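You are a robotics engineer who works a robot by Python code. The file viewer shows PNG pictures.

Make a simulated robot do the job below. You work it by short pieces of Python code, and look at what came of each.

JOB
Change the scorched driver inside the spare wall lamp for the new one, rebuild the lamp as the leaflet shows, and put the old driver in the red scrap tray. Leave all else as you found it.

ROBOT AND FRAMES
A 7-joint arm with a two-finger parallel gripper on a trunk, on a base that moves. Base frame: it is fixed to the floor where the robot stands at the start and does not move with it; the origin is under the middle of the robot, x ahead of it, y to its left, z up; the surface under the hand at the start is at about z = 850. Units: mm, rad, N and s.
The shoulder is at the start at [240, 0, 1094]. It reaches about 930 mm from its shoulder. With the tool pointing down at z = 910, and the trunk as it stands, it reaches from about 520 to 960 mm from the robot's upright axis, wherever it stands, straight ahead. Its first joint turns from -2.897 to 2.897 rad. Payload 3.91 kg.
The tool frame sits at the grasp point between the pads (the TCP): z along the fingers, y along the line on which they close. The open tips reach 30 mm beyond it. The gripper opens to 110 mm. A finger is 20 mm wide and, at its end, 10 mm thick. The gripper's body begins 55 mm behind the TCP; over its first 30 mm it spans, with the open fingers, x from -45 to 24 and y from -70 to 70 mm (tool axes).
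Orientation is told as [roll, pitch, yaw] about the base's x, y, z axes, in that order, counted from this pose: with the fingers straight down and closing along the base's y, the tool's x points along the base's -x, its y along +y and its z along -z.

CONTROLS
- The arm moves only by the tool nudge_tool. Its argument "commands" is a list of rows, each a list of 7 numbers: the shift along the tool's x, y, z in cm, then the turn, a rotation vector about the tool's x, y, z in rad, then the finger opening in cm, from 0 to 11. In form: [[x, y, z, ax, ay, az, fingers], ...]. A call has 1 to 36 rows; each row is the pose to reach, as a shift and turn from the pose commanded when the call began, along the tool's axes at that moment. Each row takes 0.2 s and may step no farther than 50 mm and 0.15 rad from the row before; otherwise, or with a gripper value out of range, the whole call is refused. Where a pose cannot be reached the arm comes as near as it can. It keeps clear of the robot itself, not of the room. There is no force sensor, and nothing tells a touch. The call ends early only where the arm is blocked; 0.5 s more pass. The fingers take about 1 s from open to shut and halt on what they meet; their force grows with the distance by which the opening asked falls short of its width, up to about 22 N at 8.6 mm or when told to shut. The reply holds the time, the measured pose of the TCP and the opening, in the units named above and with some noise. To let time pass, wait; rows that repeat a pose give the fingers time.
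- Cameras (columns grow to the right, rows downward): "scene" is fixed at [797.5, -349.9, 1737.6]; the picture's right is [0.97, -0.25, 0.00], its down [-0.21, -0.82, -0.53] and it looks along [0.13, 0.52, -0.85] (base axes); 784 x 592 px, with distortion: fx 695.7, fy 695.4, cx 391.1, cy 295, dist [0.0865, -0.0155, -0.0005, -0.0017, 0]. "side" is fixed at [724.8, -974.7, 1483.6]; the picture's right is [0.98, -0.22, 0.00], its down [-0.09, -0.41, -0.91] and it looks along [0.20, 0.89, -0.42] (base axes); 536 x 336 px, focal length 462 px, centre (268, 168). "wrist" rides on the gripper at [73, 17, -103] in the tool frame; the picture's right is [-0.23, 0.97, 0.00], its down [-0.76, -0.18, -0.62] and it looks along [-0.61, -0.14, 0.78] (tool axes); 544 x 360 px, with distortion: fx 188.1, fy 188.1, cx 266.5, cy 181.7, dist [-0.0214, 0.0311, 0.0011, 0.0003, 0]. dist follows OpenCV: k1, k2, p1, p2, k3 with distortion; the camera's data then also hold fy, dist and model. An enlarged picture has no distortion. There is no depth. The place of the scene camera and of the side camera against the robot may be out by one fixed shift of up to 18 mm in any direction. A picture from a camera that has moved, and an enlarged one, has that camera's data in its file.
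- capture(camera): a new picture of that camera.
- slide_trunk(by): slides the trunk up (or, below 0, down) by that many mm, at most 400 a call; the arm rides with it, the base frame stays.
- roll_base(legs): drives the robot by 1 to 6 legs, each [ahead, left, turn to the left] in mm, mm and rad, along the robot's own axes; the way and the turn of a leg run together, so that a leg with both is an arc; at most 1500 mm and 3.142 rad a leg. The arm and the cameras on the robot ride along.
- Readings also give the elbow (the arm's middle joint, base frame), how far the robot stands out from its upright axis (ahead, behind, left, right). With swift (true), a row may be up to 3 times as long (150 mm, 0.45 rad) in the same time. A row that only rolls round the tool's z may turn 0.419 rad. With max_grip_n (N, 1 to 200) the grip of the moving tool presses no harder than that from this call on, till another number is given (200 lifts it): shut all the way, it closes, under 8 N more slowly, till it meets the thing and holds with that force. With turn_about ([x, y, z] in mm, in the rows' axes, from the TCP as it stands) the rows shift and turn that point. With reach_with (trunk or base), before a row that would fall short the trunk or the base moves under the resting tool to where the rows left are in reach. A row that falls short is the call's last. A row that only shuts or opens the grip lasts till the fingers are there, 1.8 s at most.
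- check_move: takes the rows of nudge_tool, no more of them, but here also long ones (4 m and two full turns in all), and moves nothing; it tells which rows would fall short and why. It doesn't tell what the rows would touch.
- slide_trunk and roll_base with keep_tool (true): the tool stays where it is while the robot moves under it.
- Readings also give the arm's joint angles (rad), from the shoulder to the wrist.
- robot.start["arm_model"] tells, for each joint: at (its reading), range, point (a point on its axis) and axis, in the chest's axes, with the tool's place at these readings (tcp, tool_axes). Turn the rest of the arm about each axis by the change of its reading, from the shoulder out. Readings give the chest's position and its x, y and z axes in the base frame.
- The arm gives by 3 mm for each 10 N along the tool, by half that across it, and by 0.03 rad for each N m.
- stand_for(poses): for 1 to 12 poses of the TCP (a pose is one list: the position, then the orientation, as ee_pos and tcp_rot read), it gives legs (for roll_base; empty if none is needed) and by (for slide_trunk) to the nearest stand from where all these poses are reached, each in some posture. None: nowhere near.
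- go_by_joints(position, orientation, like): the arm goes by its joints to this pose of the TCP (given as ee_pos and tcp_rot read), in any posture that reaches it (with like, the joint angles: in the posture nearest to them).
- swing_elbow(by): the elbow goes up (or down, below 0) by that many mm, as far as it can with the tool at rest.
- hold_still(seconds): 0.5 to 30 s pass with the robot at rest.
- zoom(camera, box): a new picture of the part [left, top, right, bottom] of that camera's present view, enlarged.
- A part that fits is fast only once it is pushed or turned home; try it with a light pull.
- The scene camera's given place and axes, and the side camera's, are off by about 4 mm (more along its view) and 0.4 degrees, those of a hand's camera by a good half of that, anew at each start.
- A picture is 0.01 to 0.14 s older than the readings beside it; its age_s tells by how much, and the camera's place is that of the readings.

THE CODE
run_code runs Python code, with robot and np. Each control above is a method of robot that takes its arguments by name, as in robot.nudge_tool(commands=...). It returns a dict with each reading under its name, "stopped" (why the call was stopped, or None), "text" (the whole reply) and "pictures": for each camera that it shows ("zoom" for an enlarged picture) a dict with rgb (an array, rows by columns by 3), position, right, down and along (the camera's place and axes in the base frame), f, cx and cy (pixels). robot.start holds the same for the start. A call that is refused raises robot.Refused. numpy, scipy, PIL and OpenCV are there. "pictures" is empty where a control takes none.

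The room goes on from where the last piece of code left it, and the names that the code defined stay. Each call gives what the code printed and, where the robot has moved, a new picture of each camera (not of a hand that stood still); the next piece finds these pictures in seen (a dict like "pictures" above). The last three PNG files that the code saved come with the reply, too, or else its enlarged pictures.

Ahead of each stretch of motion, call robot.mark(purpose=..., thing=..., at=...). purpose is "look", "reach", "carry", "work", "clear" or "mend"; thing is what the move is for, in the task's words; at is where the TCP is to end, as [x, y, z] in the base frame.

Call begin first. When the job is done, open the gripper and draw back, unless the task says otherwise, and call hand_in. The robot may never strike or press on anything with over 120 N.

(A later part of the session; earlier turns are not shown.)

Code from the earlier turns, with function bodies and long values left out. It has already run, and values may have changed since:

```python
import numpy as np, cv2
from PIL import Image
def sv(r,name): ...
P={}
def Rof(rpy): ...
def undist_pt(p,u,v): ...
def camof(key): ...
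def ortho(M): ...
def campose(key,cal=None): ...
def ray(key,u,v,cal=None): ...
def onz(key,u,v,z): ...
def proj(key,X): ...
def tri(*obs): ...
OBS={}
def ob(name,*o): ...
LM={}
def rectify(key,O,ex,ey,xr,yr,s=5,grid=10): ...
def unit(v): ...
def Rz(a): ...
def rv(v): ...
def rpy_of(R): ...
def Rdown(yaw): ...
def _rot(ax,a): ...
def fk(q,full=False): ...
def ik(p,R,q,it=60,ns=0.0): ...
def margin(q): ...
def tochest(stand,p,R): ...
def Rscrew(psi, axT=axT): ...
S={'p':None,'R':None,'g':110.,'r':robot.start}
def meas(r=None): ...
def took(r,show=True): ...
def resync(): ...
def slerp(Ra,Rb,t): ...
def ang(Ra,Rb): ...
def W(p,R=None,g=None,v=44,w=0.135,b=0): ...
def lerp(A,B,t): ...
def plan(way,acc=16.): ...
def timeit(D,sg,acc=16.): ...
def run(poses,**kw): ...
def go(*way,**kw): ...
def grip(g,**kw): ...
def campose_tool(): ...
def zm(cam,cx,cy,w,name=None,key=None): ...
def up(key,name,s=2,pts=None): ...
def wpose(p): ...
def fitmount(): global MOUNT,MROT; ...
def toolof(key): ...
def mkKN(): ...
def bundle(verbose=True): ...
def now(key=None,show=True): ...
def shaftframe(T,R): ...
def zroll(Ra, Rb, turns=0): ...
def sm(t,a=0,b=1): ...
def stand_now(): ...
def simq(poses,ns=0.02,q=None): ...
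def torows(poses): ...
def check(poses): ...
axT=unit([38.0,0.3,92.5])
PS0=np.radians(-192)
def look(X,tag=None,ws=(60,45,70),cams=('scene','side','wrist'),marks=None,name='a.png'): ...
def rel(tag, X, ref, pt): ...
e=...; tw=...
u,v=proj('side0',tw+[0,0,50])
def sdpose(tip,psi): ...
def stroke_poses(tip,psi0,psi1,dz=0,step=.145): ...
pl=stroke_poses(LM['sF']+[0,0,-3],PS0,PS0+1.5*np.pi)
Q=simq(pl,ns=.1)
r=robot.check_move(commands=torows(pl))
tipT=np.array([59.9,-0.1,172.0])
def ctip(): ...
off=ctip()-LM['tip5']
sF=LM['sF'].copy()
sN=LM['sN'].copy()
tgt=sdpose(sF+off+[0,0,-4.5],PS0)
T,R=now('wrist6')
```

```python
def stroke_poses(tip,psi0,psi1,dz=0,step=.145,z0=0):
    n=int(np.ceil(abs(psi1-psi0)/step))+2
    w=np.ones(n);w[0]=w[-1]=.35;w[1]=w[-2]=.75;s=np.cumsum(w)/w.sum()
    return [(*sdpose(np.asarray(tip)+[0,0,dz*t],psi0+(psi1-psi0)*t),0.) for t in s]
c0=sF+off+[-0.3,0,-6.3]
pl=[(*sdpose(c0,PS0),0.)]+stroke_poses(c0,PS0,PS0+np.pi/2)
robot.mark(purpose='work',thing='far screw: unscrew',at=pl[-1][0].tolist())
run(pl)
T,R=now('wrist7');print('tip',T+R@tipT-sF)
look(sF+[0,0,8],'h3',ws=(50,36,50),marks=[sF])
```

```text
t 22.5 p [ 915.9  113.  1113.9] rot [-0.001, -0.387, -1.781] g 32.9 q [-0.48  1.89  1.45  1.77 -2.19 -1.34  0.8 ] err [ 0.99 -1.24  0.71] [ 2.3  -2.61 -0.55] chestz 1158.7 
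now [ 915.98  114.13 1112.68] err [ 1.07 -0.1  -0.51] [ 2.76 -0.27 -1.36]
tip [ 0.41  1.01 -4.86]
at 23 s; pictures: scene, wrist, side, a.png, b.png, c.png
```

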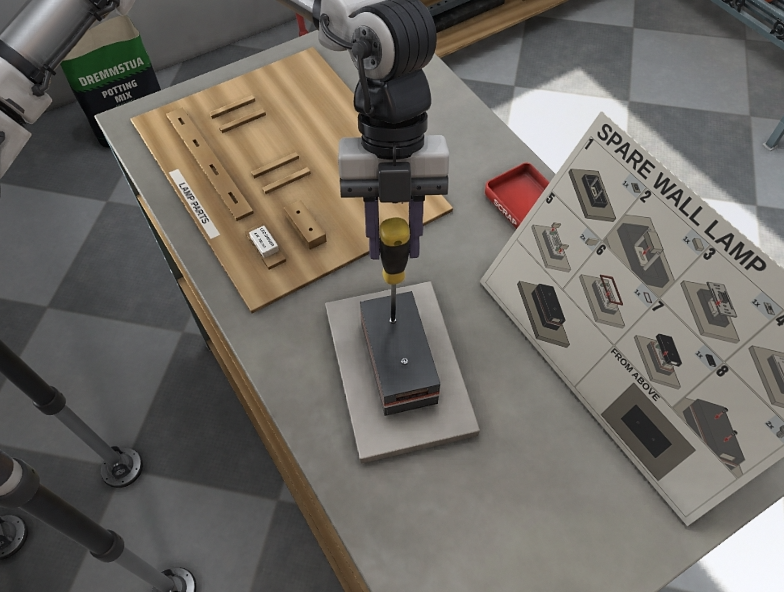

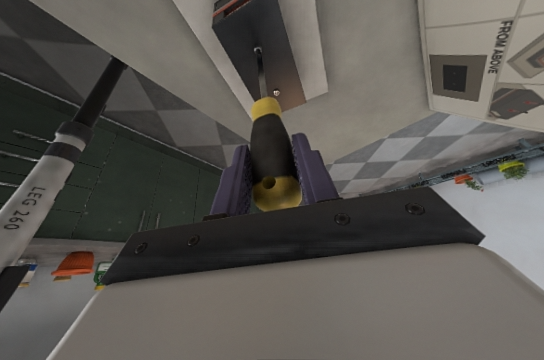

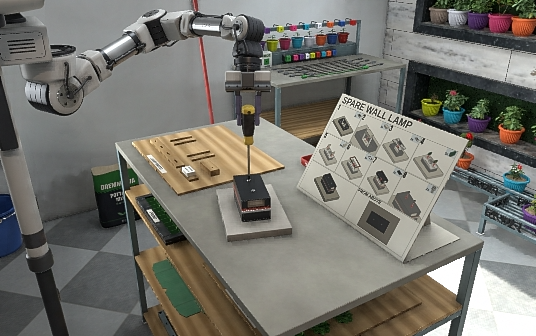

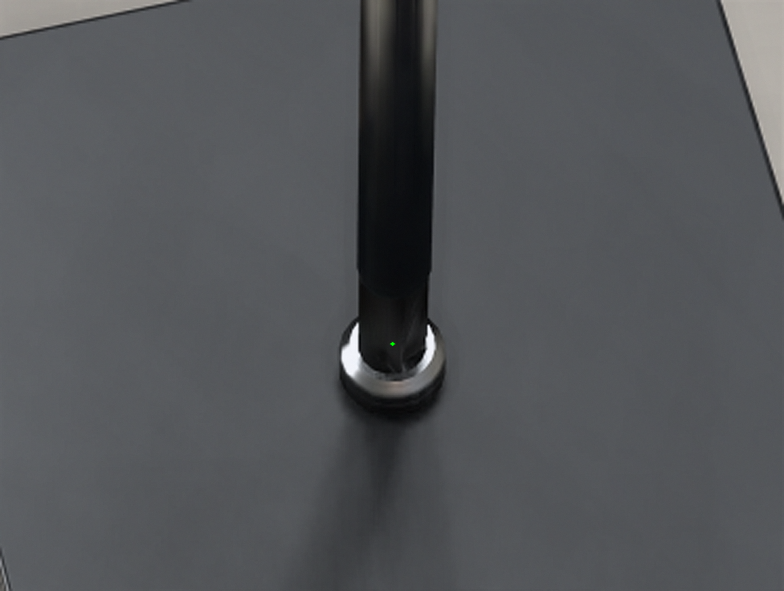

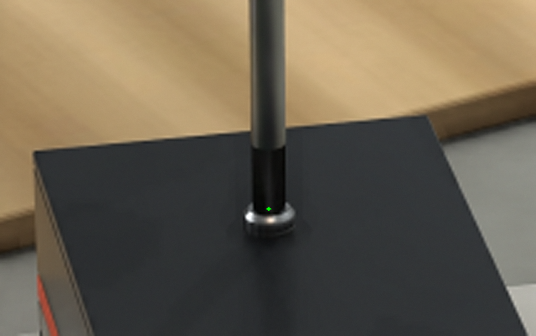

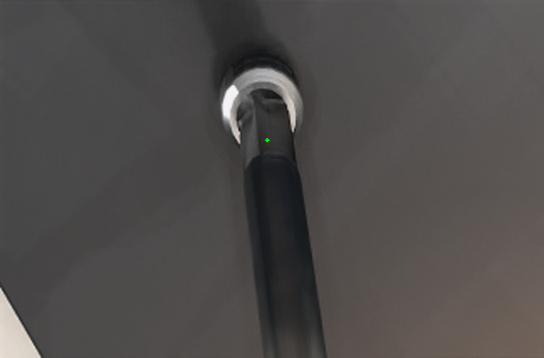

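```python
def crop(k,X,w,h,s):
    u,v=proj(k,X);M=np.array([[1/s,0,u-w/2/s],[0,1/s,v-h/2/s]]);return cv2.warpAffine(P[k]['rgb'],M,(w,h),flags=cv2.INTER_CUBIC|cv2.WARP_INVERSE_MAP)
Image.fromarray(np.hstack([crop('h2z_side',sF,400,500,5),crop('h3z_side',sF,400,500,5)])).save('a.png')
zm('wrist',262,70,90,None,'w7a_wrist')
Image.fromarray(np.hstack([P['w4a_wrist']['rgb'][:,150:400],P['w7a_wrist']['rgb'][:,150:400]])).save('b.png')
for k,wk in(('h1z_wrist','wrist5'),('h2z_wrist','wrist6'),('h3z_wrist','wrist7')):
    T,R=toolof(wk);print(k,proj(k,T+R@(tipT-axT*14.5)),proj(k,T+R@(tipT-axT*40)))
```

```text
h1z_wrist [286.64 217.65] [300.64 329.95]
h2z_wrist [270.99 186.06] [287.81 320.95]
h3z_wrist [271.89 176.06] [288.71 310.95]
at 23 s; pictures: a.png, b.png
```

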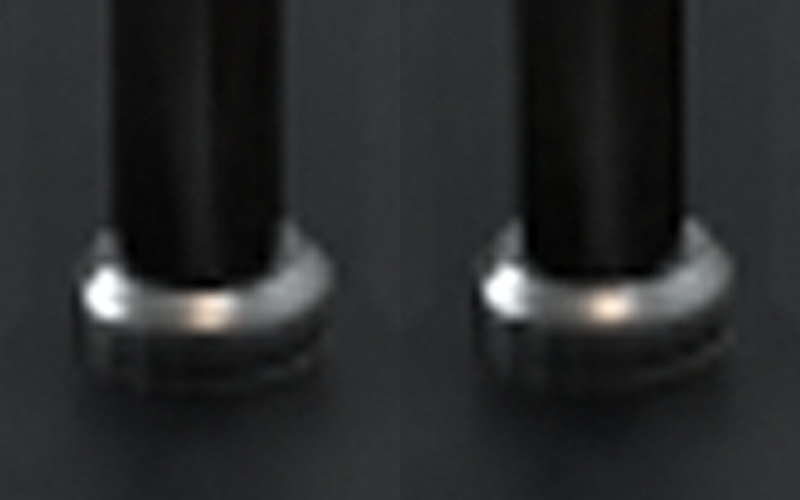

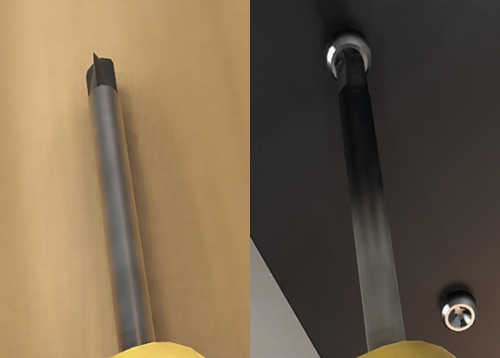

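```python
PS1=PS0+1.5*np.pi
pl=stroke_poses(c0,PS0+np.pi/2,PS1,dz=0.4)
pl+=[(*sdpose(c0+[0,0,z],PS1),0.) for z in(3,8,13)]
robot.mark(purpose='work',thing='far screw: unscrew',at=pl[-1][0].tolist())
run(pl)
T,R=now('wrist8');print('tip',T+R@tipT-sF)
look(sF+[0,0,8],'h4',ws=(50,36,50),marks=[sF,T+R@tipT])
```

```text
t 28.3 p [ 909.6   95.1 1124.6] rot [0.003, -0.394, 1.356] g 32.9 q [-0.1   2.02  1.57  1.7  -1.83 -1.86 -2.61] err [ 0.1   0.06 -1.59] [ 5.33  4.76 -3.61] chestz 1158.6 
now [ 910.44   94.42 1124.08] err [ 0.94 -0.62 -2.11] [ 4.18  3.37 -5.  ]
tip [-0.32  0.74  6.6 ]
at 28 s; pictures: scene, wrist, side, a.png, b.png, c.png
```

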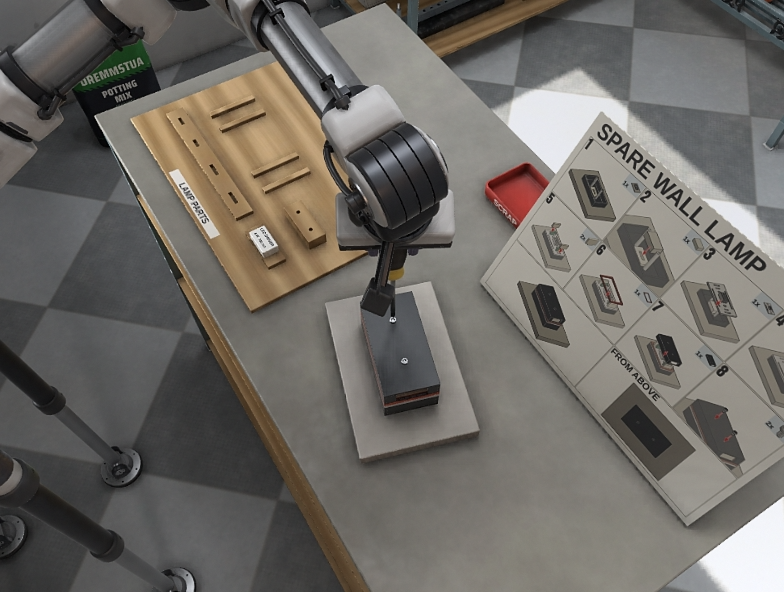

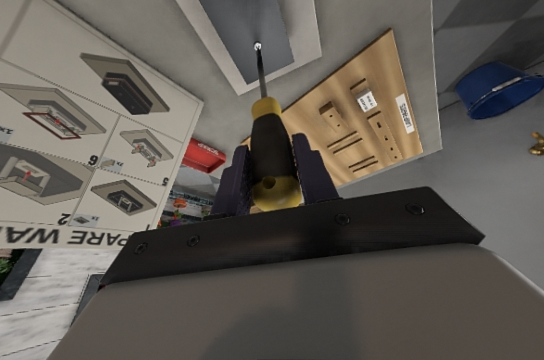

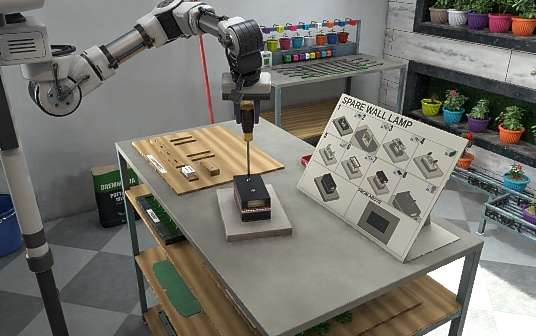

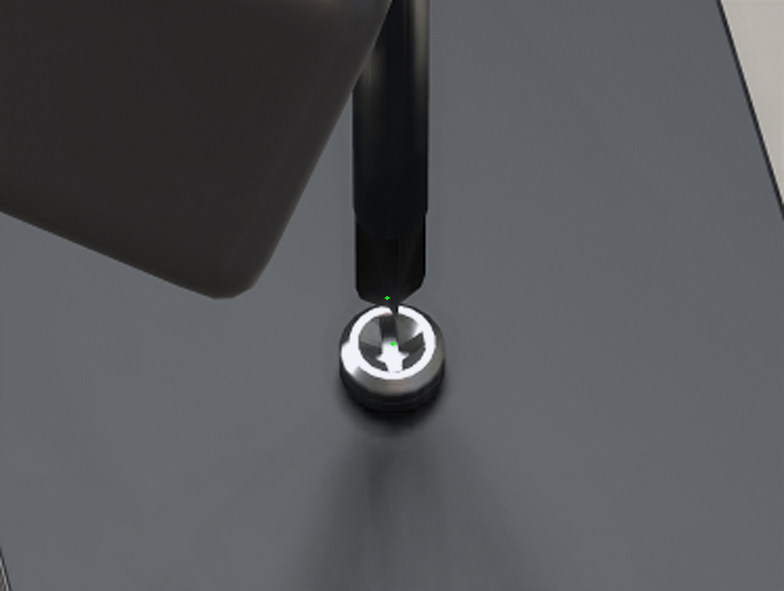

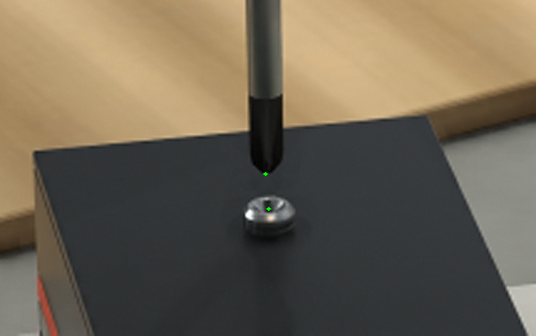

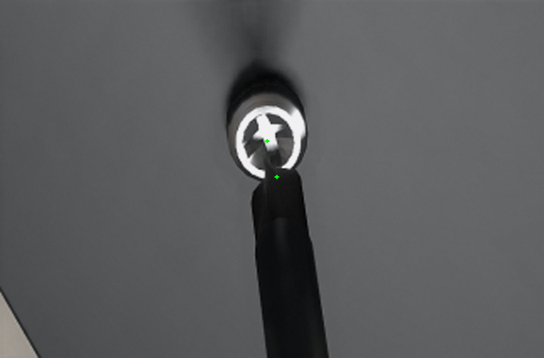

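```python
def screwview(X,name='a.png',tag='sv'):
    X=np.array(X,float)
    u,v=proj('scene0',X);zm('scene',u,v,30,None,tag+'_scene')
    u,v=proj('side0',X);zm('side',u,v,20,None,tag+'_side')
    P['tmp_wrist']=robot.capture(camera='wrist')['pictures']['wrist'];u,v=proj('tmp_wrist',X);zm('wrist',u,v,34,None,tag+'_wrist')
    a_=rectify(tag+'_scene',X,[1,0,0],[0,1,0],(-8,8),(-9,9),s=20,grid=2)
    o,M=campose(tag+'_side');rt=unit(np.cross([0,0,1],o-X))
    b_=rectify(tag+'_side',X,rt,[0,0,1],(-8,8),(-11,7),s=20,grid=2)
    c_=rectify(tag+'_wrist',X,[1,0,0],[0,1,0],(-8,8),(-9,9),s=20,grid=2)
    im=np.hstack([a_,b_,c_])
    if name: Image.fromarray(im).save(name)
    return im
i1=screwview(sF)
o,M=campose('sF_side');rt=unit(np.cross([0,0,1],o-sF))
i0=np.hstack([rectify('sF_scene',sF,[1,0,0],[0,1,0],(-8,8),(-9,9),s=20,grid=2),rectify('sF_side',sF,rt,[0,0,1],(-8,8),(-11,7),s=20,grid=2),rectify('h1z_wrist',sF,[1,0,0],[0,1,0],(-8,8),(-9,9),s=20,grid=2)])
Image.fromarray(np.vstack([i0,i1])).save('a.png')
```

```text
at 28 s; pictures: a.png
```

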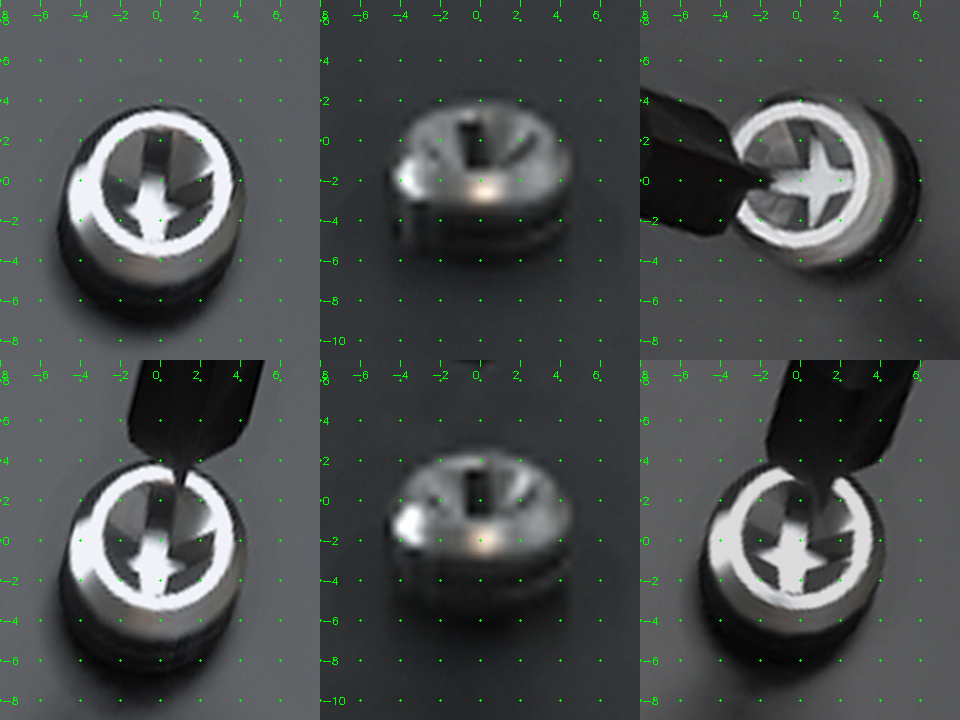

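```python
PS0=np.radians(-194);PS1=np.radians(78)
def sideimg(X,k='sh_side'):
    X=np.array(X,float);u,v=proj('side0',X+[0,0,6]);zm('side',u,v,34,None,k)
    o,M=campose(k);rt=unit(np.cross([0,0,1],o-X))
    return rectify(k,X,rt,[0,0,1],(-10,10),(-10,22),s=10,grid=0)
def gray(im): return cv2.GaussianBlur(im.astype(np.float32).mean(2),(0,0),1.5)
o,M=campose('sF_side');rt=unit(np.cross([0,0,1],o-sF))
TPL=gray(rectify('sF_side',sF,rt,[0,0,1],(-10,10),(-10,22),s=10,grid=0))[220+12:220+42,100-50:100+50]
def height(X):
    im=sideimg(X);m=cv2.matchTemplate(gray(im),TPL,cv2.TM_CCOEFF_NORMED);_,sc,_,(x,y)=cv2.minMaxLoc(m)
    return (232-y)/10,(x-50)/10,round(sc,2),im
h,dx,sc,im=height(sF);print(h,dx,sc);print(height(sN)[:3])
def ease(n,k=1):
    w=np.ones(n)
    for i in range(k): w[i]=w[-1-i]=(i+1)/(k+1)
    return np.cumsum(w)/w.sum()
def wind_in(c,pa,pb,hover=12.5):
    # c: commanded tip when seated; turn above it from pa to pb, then go down
    t0=ctip();hv=c+[0,0,hover]
    n=max(3,int(np.ceil(abs(pb-pa)/0.3))+2)
    pl=[(*sdpose(t0+(hv-t0)*t,pa+(pb-pa)*t),0.) for t in ease(n,2 if n>6 else 1)]
    pl+=[(*sdpose(c+[0,0,z],pb),0.) for z in(hover-2,7,3.5,0)]
    return pl
def turn_out(c,pa,pb,dz,lift=(3,8,13)):
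    n=int(np.ceil(abs(pb-pa)/0.1488))+1
    pl=[(*sdpose(c+[0,0,dz*t],pa+(pb-pa)*t),0.) for t in ease(n,1)]
    return pl+[(*sdpose(c+[0,0,dz+z],pb),0.) for z in lift]
def unscrew(X,cbase,h,nmax,psi):
    ims=[]
    for i in range(nmax):
        c=cbase+[0,0,h]
        run(wind_in(c,psi,PS0),swift=True)
        T,R=now(show=False);tp=T+R@tipT-X
        run(turn_out(c,PS0,PS1,0.6));psi=PS1
        h2,dx,sc,im=height(X);ims.append(im);print('seat',tp-[0,0,h],'rise',h2,dx,sc)
        ok=abs(h2-h-0.6)<0.3 and sc>0.75 and abs(dx)<0.5;h=h2
        if not ok: break
    Image.fromarray(np.hstack(ims)).save('b.png');return h
robot.mark(purpose='work',thing='far screw: unscrew',at=sdpose(c0,PS1)[0].tolist())
hF=unscrew(sF,c0,h,3,PS1)
screwview(sF+[0,0,hF]);
```

```text
0.6 0.0 0.98
(0.3, 0.3, 0.98)
t 32.9 p [ 921.7  100.9 1114.6] rot [-0.006, -0.397, 2.905] g 32.9 q [-0.11  1.85  1.52  1.41 -2.13 -1.94  2.31] err [-0.   -0.7   0.81] [4.19 6.4  6.06] chestz 1159.6 
t 40.7 p [ 911.6   94.7 1125.1] rot [0.001, -0.39, 1.362] g 32.9 q [-0.1   2.    1.54  1.7  -1.81 -1.89 -2.62] err [ 2.1  -0.34 -2.29] [1.02 3.8  1.62] chestz 1158.1 
seat [-1.14  1.66 -3.94] rise 1.2 0.0 0.98
t 45.2 p [ 921.   101.6 1115.3] rot [-0.003, -0.395, 2.901] g 32.9 q [-0.11  1.9   1.57  1.41 -2.17 -1.91  2.33] err [-0.7   0.    0.91] [1.03 5.11 3.21] chestz 1158.6 
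t 52.8 p [ 908.3   93.8 1126.8] rot [0.003, -0.393, 1.363] g 32.9 q [-0.1   2.    1.54  1.7  -1.81 -1.89 -2.63] err [-1.2  -1.24 -1.19] [4.33 4.98 3.38] chestz 1160.3 
seat [-2.16  1.25 -2.92] rise 1.8 0.0 0.98
t 57.4 p [ 921.2  102.2 1115.9] rot [-0.007, -0.399, 2.899] g 32.9 q [-0.11  1.89  1.56  1.4  -2.16 -1.92  2.33] err [-0.5   0.6   0.91] [ 5.58  8.1  -0.33] chestz 1160.0 
t 65.0 p [ 909.5   93.7 1125.8] rot [0.002, -0.394, 1.36] g 32.8 q [-0.1   2.    1.54  1.7  -1.81 -1.89 -2.62] err [ 0.   -1.34 -2.79] [5.13 3.86 0.01] chestz 1158.0 
seat [-3.1   2.08 -4.47] rise 2.4 0.0 0.98
at 65 s; pictures: scene, wrist, side, b.png, a.png
```

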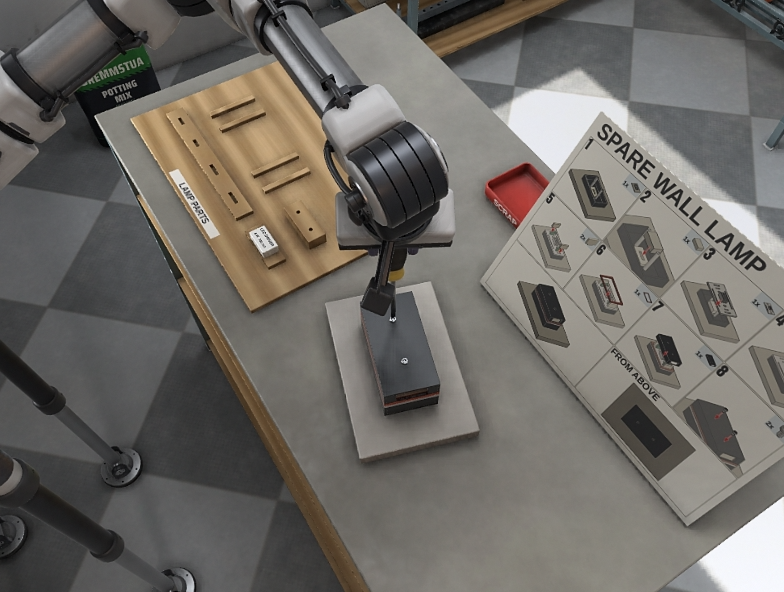

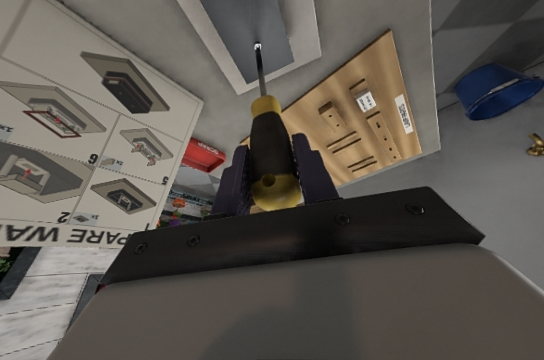

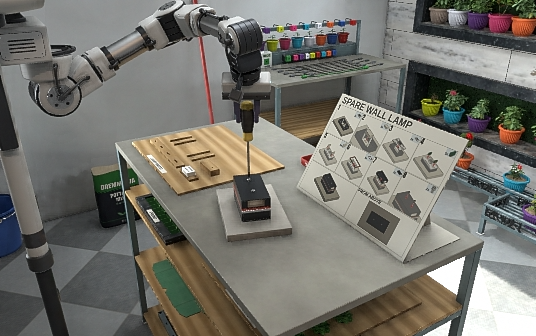

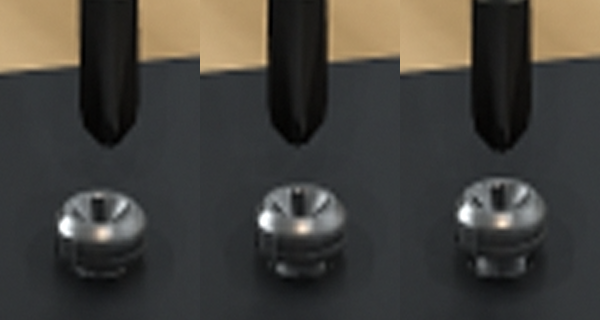

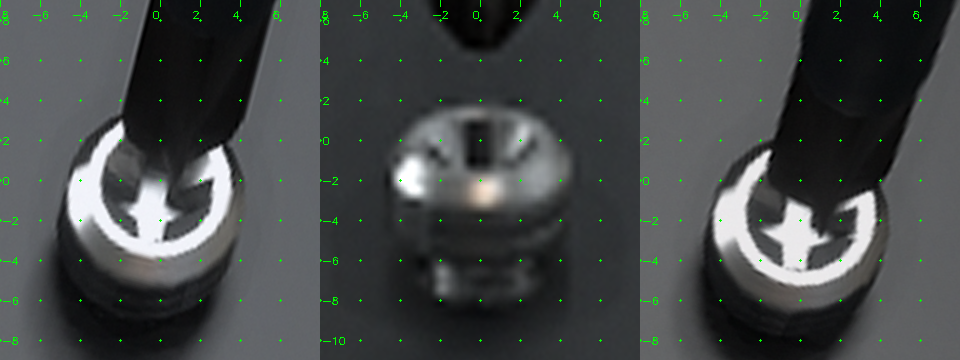

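```python
T,R=now('wrist9')
zm('wrist',262,70,90,None,'w9a_wrist')
Image.fromarray(np.hstack([P['w4a_wrist']['rgb'][:,150:400],P['w7a_wrist']['rgb'][:,150:400],P['w9a_wrist']['rgb'][:,150:400]])).save('d.png')
X=sF+[0,0,hF]
look(X+[0,0,8],'h5',ws=(50,36,50),cams=('side','wrist'),marks=[X,T+R@tipT,T+R@(tipT-axT*14.5)])
print(ctip()-off-X)
```

```text
now [ 910.46   93.06 1125.15] err [ 0.97 -1.98 -3.44] [2.74 2.17 0.83]
[-0.3  0.   6.7]
at 65 s; pictures: d.png, b.png, c.png
```

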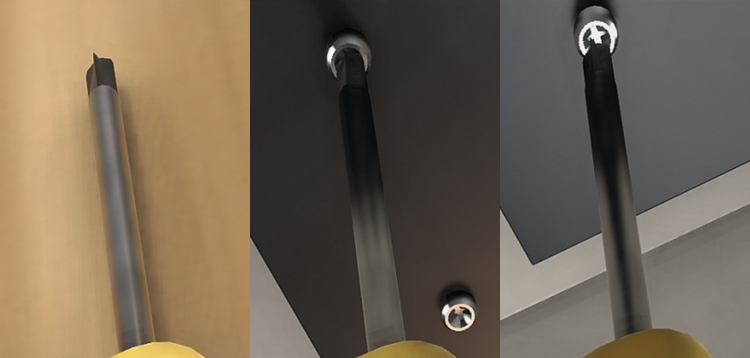

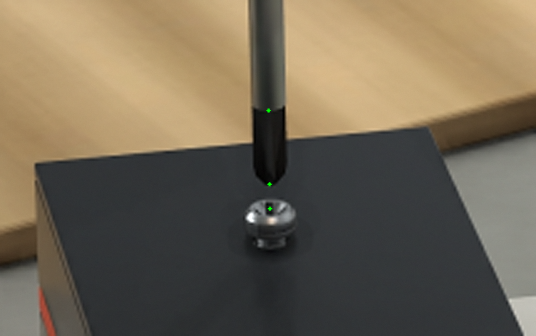

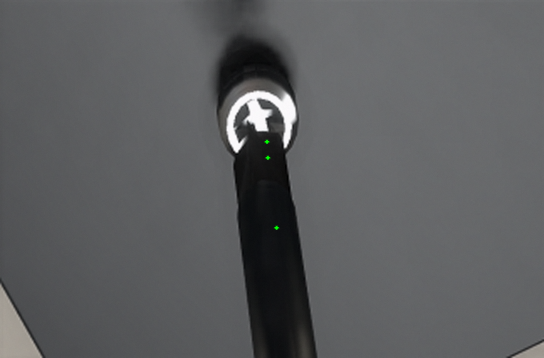

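```python
def collar(im):
    f=im.astype(np.float32);y=(f[...,0]+f[...,1])/2-f[...,2];s=y/(f.max(2)+10)
    col=s[290:358,275:310].mean(1);th=(col[:8].mean()+col[-4:].mean())/2
    i=np.where(col<th)[0].max();return 290+i+(th-col[i])/(col[i+1]-col[i])
print([collar(P[k]['rgb']) for k in('w4a_wrist','w7a_wrist','w9a_wrist')])
tip0=tipT.copy();ax0=axT.copy();xs=unit(np.cross([0,1,0],ax0));COL0=collar(P['w7a_wrist']['rgb'])+1
def track():
    global tipT,axT
    p=zm('wrist',262,70,90,None,'trk_wrist');d=(COL0-collar(p['rgb']))*KC
    tipT=tip0+xs*d;axT=unit(ax0+xs*(d-1.4)/170);return d
KC=2.3/(COL0-collar(P['w9a_wrist']['rgb']));print(KC,track(),tipT,axT)
def unscrew(X,cbase,h,nmax,psi):
    ims=[]
    for i in range(nmax):
        c=cbase+[0,0,h]
        run(wind_in(c,psi,PS0),swift=True)
        run(turn_out(c,PS0,PS1,0.6));psi=PS1
        h2,dx,sc,im=height(X);ims.append(im);print('rise',h2,dx,sc,'creep',track())
        ok=abs(h2-h-0.6)<0.3 and sc>0.75 and abs(dx)<0.5;h=h2
        if not ok: break
    Image.fromarray(np.hstack(ims)).save('b.png');return h
c0=sF+off+[0,0,-5.4]
hF=unscrew(sF,c0,hF,3,PS1)
screwview(sF+[0,0,hF]);
Image.fromarray(np.hstack([P['w9a_wrist']['rgb'][:,150:400],P['trk_wrist']['rgb'][:,150:400]])).save('d.png')
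```

```text
[np.float64(345.7994600534439), np.float64(343.1742162257433), np.float64(330.97026109695435)]
0.1741902314546076 2.306925262587222 [ 62.03  -0.1  171.12] [0.38 0.   0.92]
t 69.8 p [ 920.6  101.8 1119.8] rot [-0.01, -0.402, 2.907] g 32.8 q [-0.11  1.9   1.56  1.4  -2.17 -1.93  2.33] err [-0.11 -0.12  3.35] [7.67 5.21 6.48] chestz 1159.9 
t 77.6 p [ 909.    96.2 1127. ] rot [-0.004, -0.399, 1.363] g 32.8 q [-0.1   2.    1.54  1.7  -1.81 -1.89 -2.62] err [-1.08 -0.14 -3.05] [ 3.65 -1.48  0.7 ] chestz 1158.7 
rise 3.0 0.0 0.98 creep 2.8846649175588706
t 82.3 p [ 919.1  101.7 1118.4] rot [-0.002, -0.393, 2.902] g 32.8 q [-0.11  1.9   1.56  1.41 -2.18 -1.92  2.33] err [-1.65 -0.21  1.38] [-2.45 -5.08  4.58] chestz 1157.2 
t 89.9 p [ 909.9   95.6 1127.7] rot [-0.001, -0.404, 1.357] g 32.8 q [-0.1   2.    1.54  1.69 -1.81 -1.9  -2.61] err [-0.17 -0.71 -2.92] [ 5.79  0.88 -4.13] chestz 1157.4 
rise 3.6 0.0 0.98 creep 3.9161871665515995
t 94.6 p [ 920.9  100.6 1119.1] rot [0.0, -0.405, 2.892] g 32.8 q [-0.11  1.89  1.55  1.4  -2.17 -1.93  2.33] err [ 0.09 -1.29  1.52] [-2.81  1.13 -4.63] chestz 1157.5 
t 102.2 p [ 910.    94.2 1130.4] rot [0.004, -0.411, 1.361] g 32.8 q [-0.09  2.    1.54  1.69 -1.81 -1.91 -2.62] err [-0.05 -2.04 -0.78] [7.66 5.19 1.85] chestz 1157.6 
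rise 3.8 0.2 0.98 creep 4.873074407292929
at 102 s; pictures: scene, wrist, side, b.png, a.png, d.png
```

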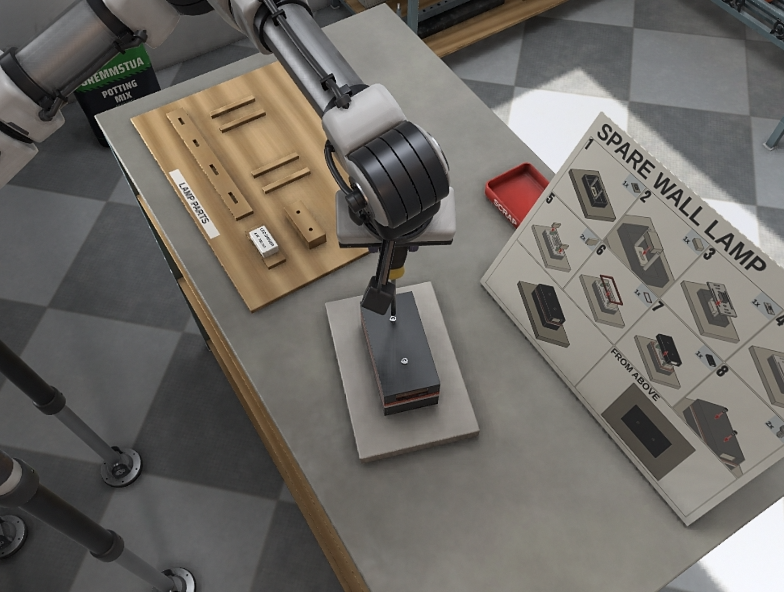

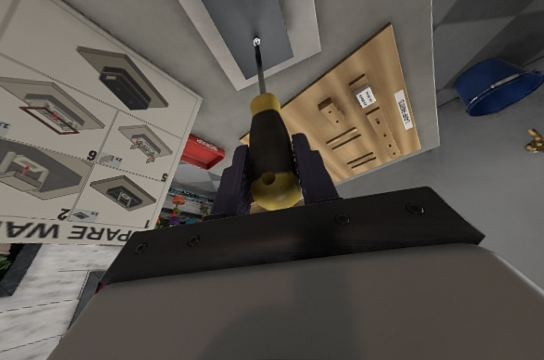

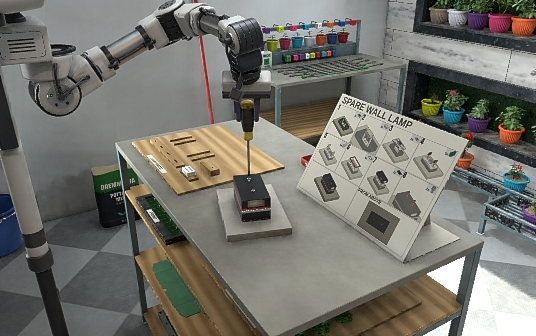

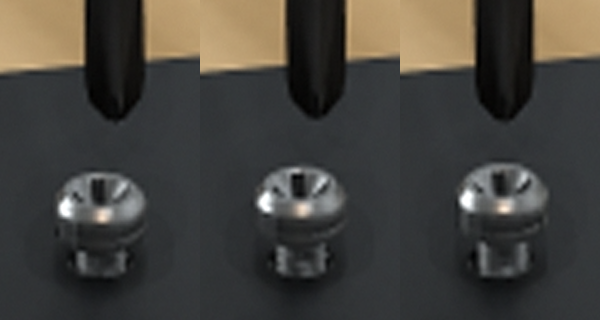

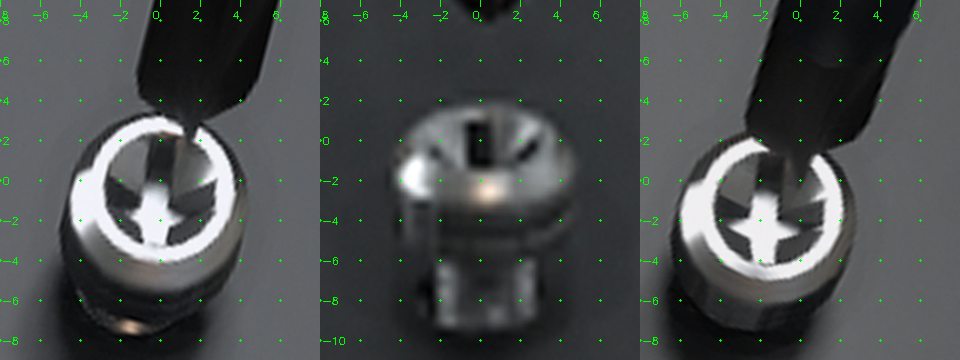

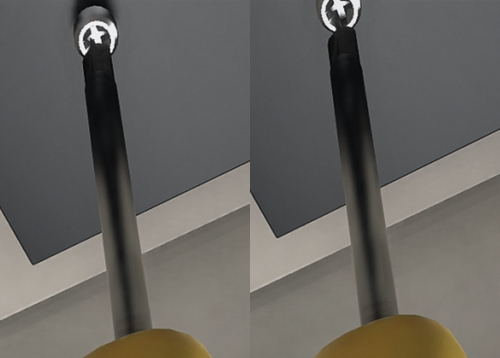

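```python
cN=sN+off+[0,0,-5.6]
pl=wind_in(cN,PS1,PS0)[:-4]
robot.mark(purpose='carry',thing='screwdriver to the near screw',at=pl[-1][0].tolist())
run(pl,swift=True)
T,R=now('wrist10')
look(sN+[0,0,8],'h6',ws=(50,36,50),marks=[sN,ctip()-off])
print(ctip()-off-sN)
```

```text
t 106.2 p [ 920.1   40.8 1124.8] rot [-0.007, -0.413, 2.901] g 32.8 q [ 0.06  1.87  1.55  1.28 -2.16 -1.96  2.27] err [ 0.12  0.74 -0.94] [3.99 1.88 1.58] chestz 1157.1 
now [ 921.97   39.14 1123.91] err [ 1.98 -0.92 -1.83] [4.48 3.25 0.24]
[0.  0.  6.9]
at 106 s; pictures: scene, wrist, side, a.png, b.png, c.png
```

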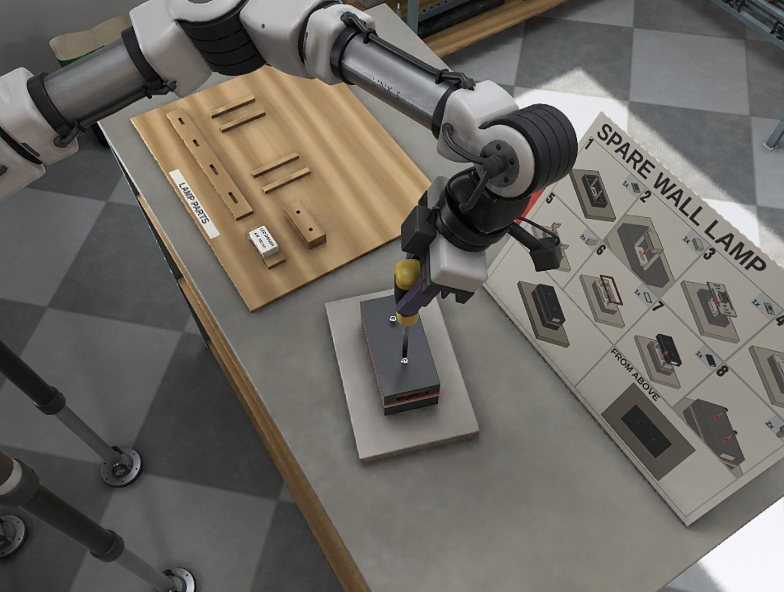

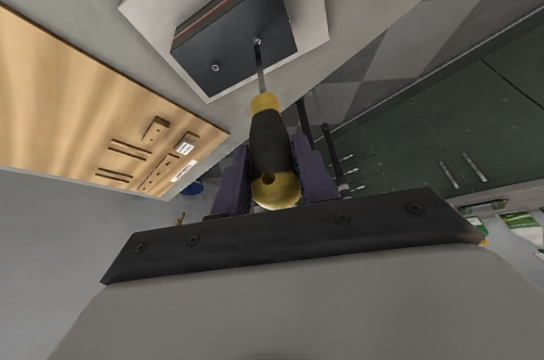

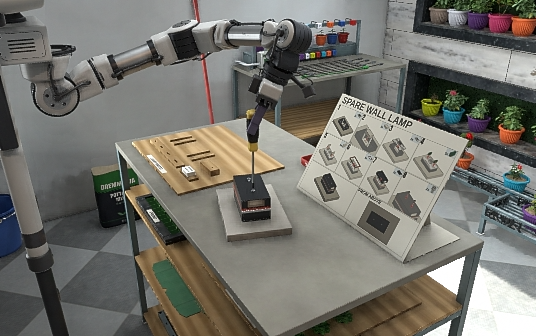

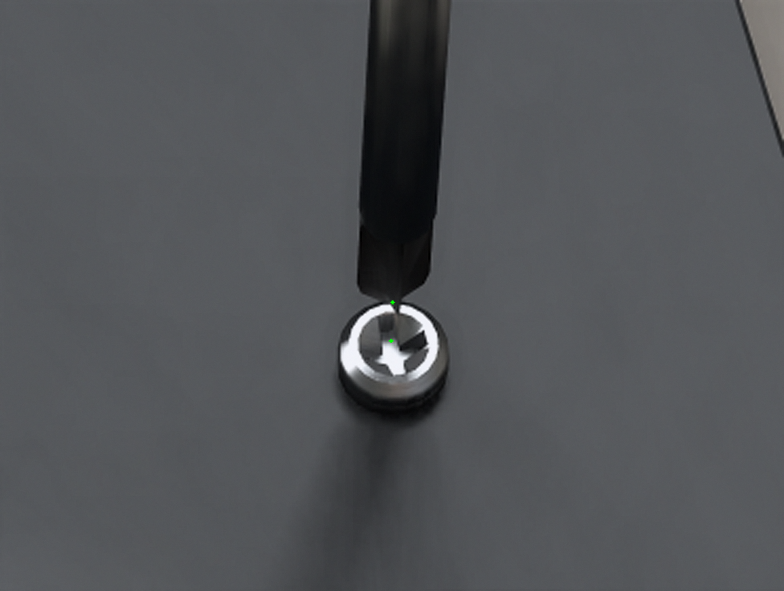

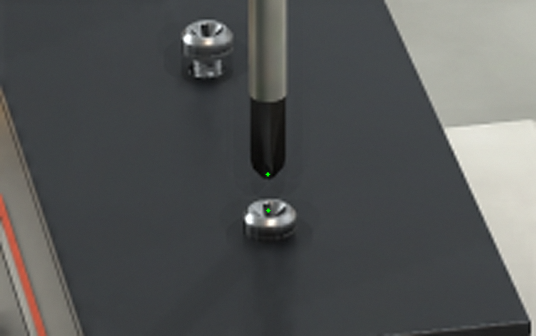

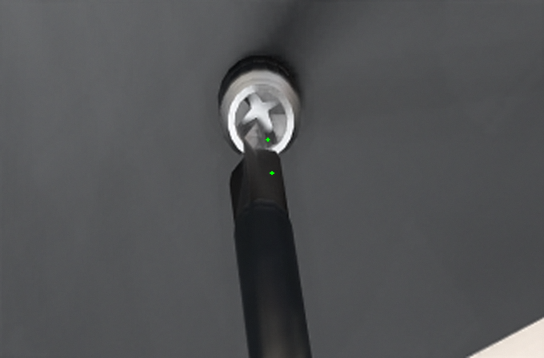

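```python
tw,e=rel('h6',sN,dict(scene=(396,340),side=(270,207.5),wrist=(262,120)),dict(scene=(393,299),side=(268,179),wrist=(257,146)))
print(tw-sN,e)
offN=ctip()-tw;print(offN,off)
d=tw-sN
if np.abs(d[:2]).max()<1.5:
    cN=sN+(offN+off)/2*[1,1,0]+[0,0,offN[2]-6.0]
    robot.mark(purpose='work',thing='near screw: unscrew',at=sdpose(cN,PS1)[0].tolist())
    run([(*sdpose(cN+[0,0,z],PS0),0.) for z in(10,7,3.5,0)])
    T,R=now()
    im0=sideimg(sN)
    run(turn_out(cN,PS0,PS1,0.6))
    hN,dx,sc,im=height(sN);print(hN,dx,sc,track())
    Image.fromarray(np.hstack([im0,im])).save('b.png')
```

```text
[0.03 1.09 4.88] [0.19, 0.1, 0.25]
[-0.43 -0.48  3.99] [-0.4   0.61  1.97]
t 107.2 p [ 920.1   38.8 1115.5] rot [-0.003, -0.417, 2.902] g 32.8 q [ 0.05  1.85  1.55  1.29 -2.15 -1.95  2.26] err [ 0.13 -0.71  0.64] [1.38 6.65 4.18] chestz 1157.2 
now [ 920.33   39.48 1115.12] err [ 0.36 -0.04  0.26] [0.27 6.02 3.84]
t 114.8 p [ 908.8   31.4 1126.2] rot [0.001, -0.414, 1.362] g 32.8 q [ 0.09  1.97  1.57  1.57 -1.79 -1.94 -2.67] err [-0.33 -2.41 -2.26] [4.51 3.04 1.67] chestz 1157.5 
0.8 0.2 0.98 5.897393611252588
at 115 s; pictures: scene, wrist, side, b.png
```

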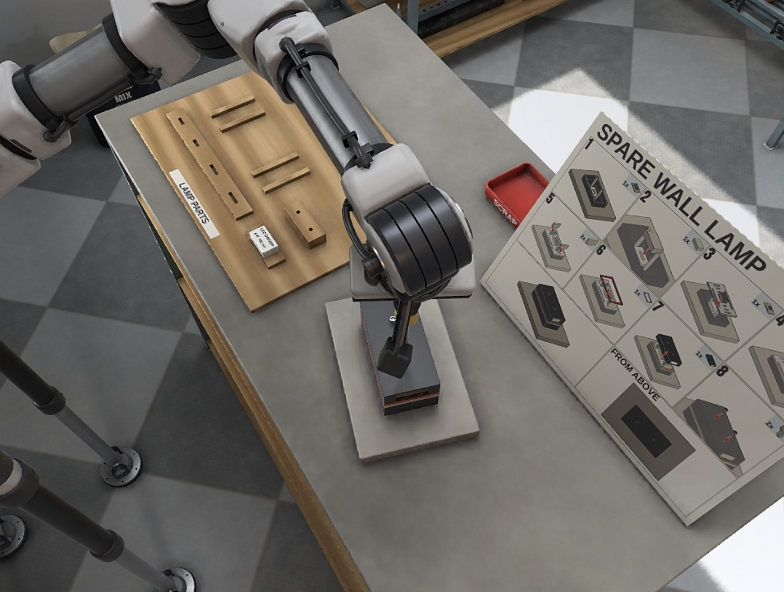

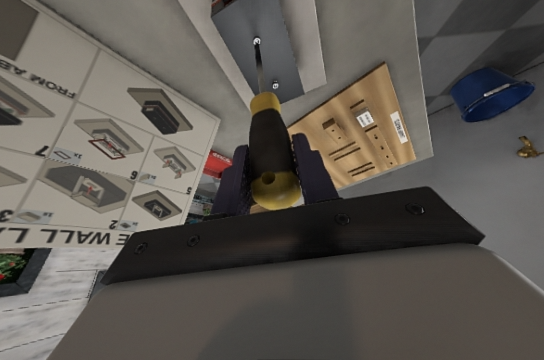

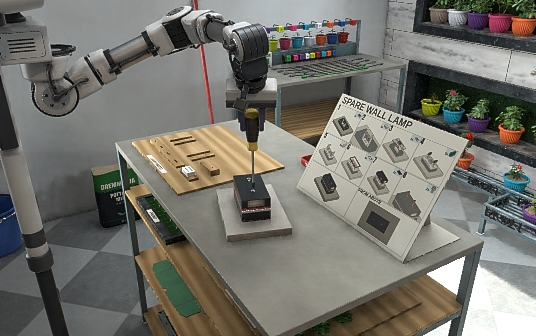

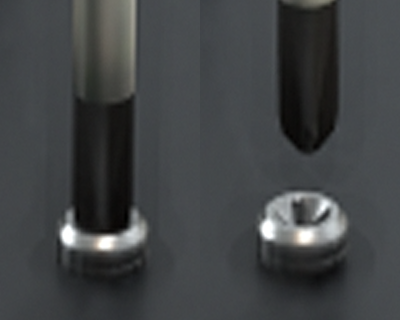

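```python
def collar(im):
    f=im.astype(np.float32);y=(f[...,0]+f[...,1])/2-f[...,2];s=y/(f.max(2)+10)
    col=s[250:358,275:305].mean(1);th=(col[:8].mean()+col[-8:].mean())/2
    i=np.where(col<th)[0].max();return 250+i+(th-col[i])/(col[i+1]-col[i])
def track():
    global tipT,axT
    p=zm('wrist',262,70,90,None,'trk_wrist');d=(COL0-collar(p['rgb']))*KC
    tipT=tip0+xs*d;axT=unit(ax0+xs*(min(d,6)-1.4)/170);return d
print(track())
hN=unscrew(sN,cN+[0,0,0.2],hN,3,PS1)
Image.fromarray(np.hstack([P['w9a_wrist']['rgb'][:,150:400],P['trk_wrist']['rgb'][:,150:400]])).save('d.png')
look(sN+[0,0,8+hN],'h7',ws=(50,36,50),cams=('wrist',),marks=[sN+[0,0,hN],ctip()-offN])
```

```text
5.84548342582187
t 119.3 p [ 919.2   40.1 1116.1] rot [-0.006, -0.415, 2.905] g 32.8 q [ 0.05  1.85  1.55  1.29 -2.16 -1.94  2.26] err [-0.84  0.6   0.27] [ 2.2  -1.5   5.96] chestz 1160.1 
t 126.8 p [ 910.4   31.6 1126.3] rot [-0.005, -0.417, 1.366] g 32.8 q [ 0.09  1.98  1.58  1.57 -1.79 -1.94 -2.67] err [ 1.28 -2.14 -3.13] [ 0.72 -1.76  3.25] chestz 1160.1 
rise 1.4 0.2 0.98 creep 6.893967859668287
t 131.4 p [ 919.6   37.8 1117.9] rot [-0.007, -0.421, 2.9] g 32.8 q [ 0.05  1.85  1.55  1.29 -2.16 -1.95  2.26] err [ 0.42 -1.91  1.45] [4.3  3.22 0.55] chestz 1160.0 
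t 139.2 p [ 908.8   33.6 1129.1] rot [-0.001, -0.419, 1.361] g 32.8 q [ 0.09  1.98  1.57  1.57 -1.79 -1.95 -2.67] err [-0.5  -1.01 -0.95] [ 2.54  1.59 -0.13] chestz 1157.5 
rise 2.0 0.2 0.98 creep 7.936295235570334
t 143.7 p [ 918.    39.6 1118.3] rot [-0.003, -0.421, 2.9] g 32.8 q [ 0.05  1.86  1.55  1.29 -2.16 -1.95  2.26] err [-0.17 -0.37  1.22] [0.75 4.1  2.17] chestz 1157.6 
t 151.3 p [ 909.3   34.1 1128.7] rot [-0.005, -0.422, 1.361] g 32.8 q [ 0.09  1.98  1.58  1.57 -1.79 -1.94 -2.67] err [-0.22 -1.53 -1.98] [ 4.72 -2.61 -1.75] chestz 1158.0 
rise 2.6 0.2 0.98 creep 8.94994145908159
at 151 s; pictures: scene, wrist, side, b.png, d.png, c.png
```

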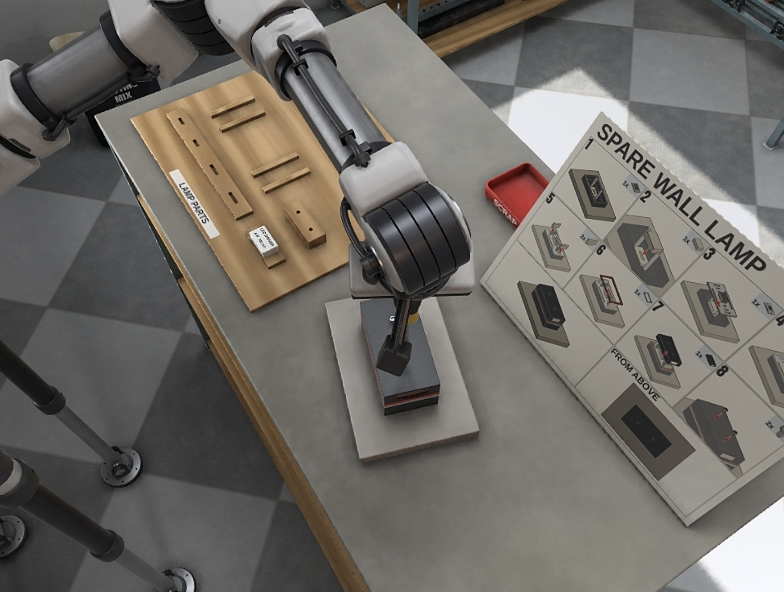

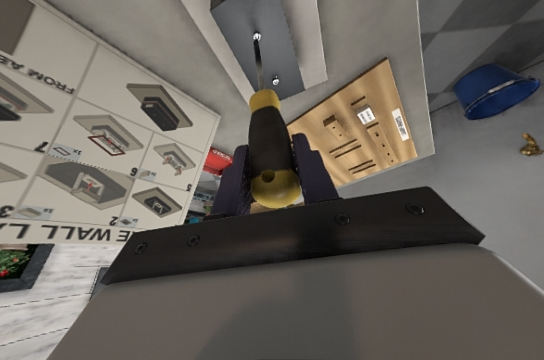

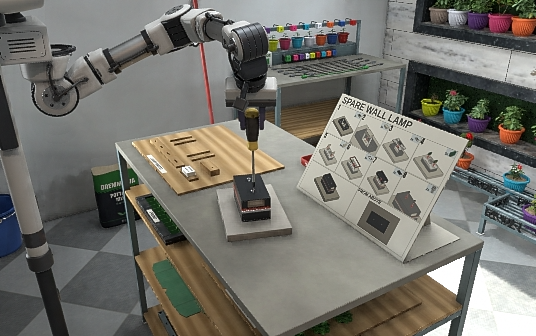

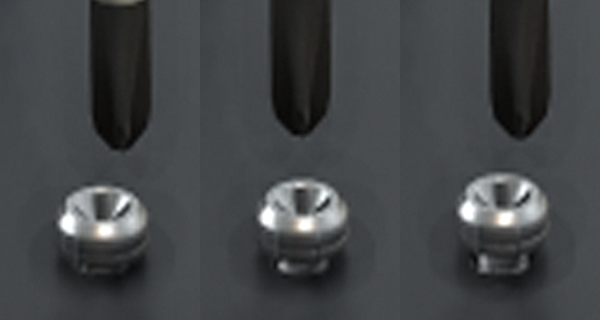

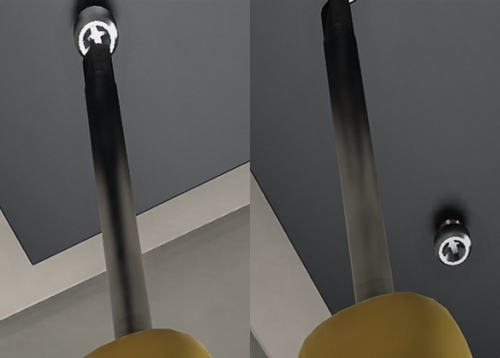

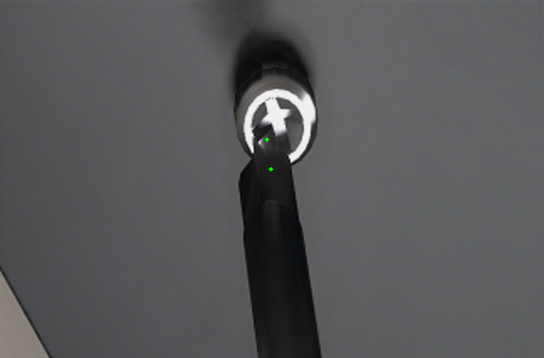

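```python
hN=unscrew(sN,cN+[0,0,0.2],hN,3,PS1)
screwview(sN+[0,0,hN]);
```

```text
t 156.2 p [ 916.5   39.3 1119.5] rot [-0.005, -0.42, 2.896] g 32.8 q [ 0.05  1.85  1.55  1.3  -2.16 -1.96  2.26] err [-0.68 -0.91  1.79] [ 2.29  2.68 -2.64] chestz 1159.6 
t 163.7 p [ 908.8   35.3 1128.3] rot [0.001, -0.419, 1.355] g 32.7 q [ 0.08  1.99  1.58  1.57 -1.8  -1.94 -2.66] err [-0.93 -1.32 -3.01] [ 2.93  3.37 -5.31] chestz 1159.6 
rise 3.2 0.2 0.98 creep 9.866258822658075
t 168.4 p [ 916.1   40.7 1120.5] rot [-0.005, -0.423, 2.902] g 32.7 q [ 0.05  1.85  1.54  1.3  -2.16 -1.96  2.25] err [-0.2   0.27  2.17] [3.   5.6  3.36] chestz 1160.8 
t 176.0 p [ 909.8   36.7 1130.4] rot [-0.002, -0.419, 1.36] g 33.2 q [ 0.08  1.98  1.57  1.57 -1.79 -1.96 -2.66] err [-0.12 -0.81 -1.53] [ 2.35  0.69 -1.53] chestz 1159.7 
rise 3.8 0.2 0.98 creep 10.816232732954171
t 180.6 p [ 913.6   40.4 1120.9] rot [-0.006, -0.419, 2.898] g 33.2 q [ 0.05  1.86  1.54  1.3  -2.16 -1.96  2.25] err [-1.78 -0.26  1.94] [ 2.93  1.5  -1.04] chestz 1159.4 
t 188.1 p [ 909.2   37.  1130.6] rot [0.0, -0.42, 1.361] g 32.9 q [ 0.08  1.98  1.57  1.57 -1.79 -1.95 -2.66] err [-0.92 -1.44 -1.96] [3.71 2.28 0.28] chestz 1159.3 
rise 4.1 -0.1 0.98 creep 11.623082674000885
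at 188 s; pictures: scene, wrist, side, b.png, a.png
```

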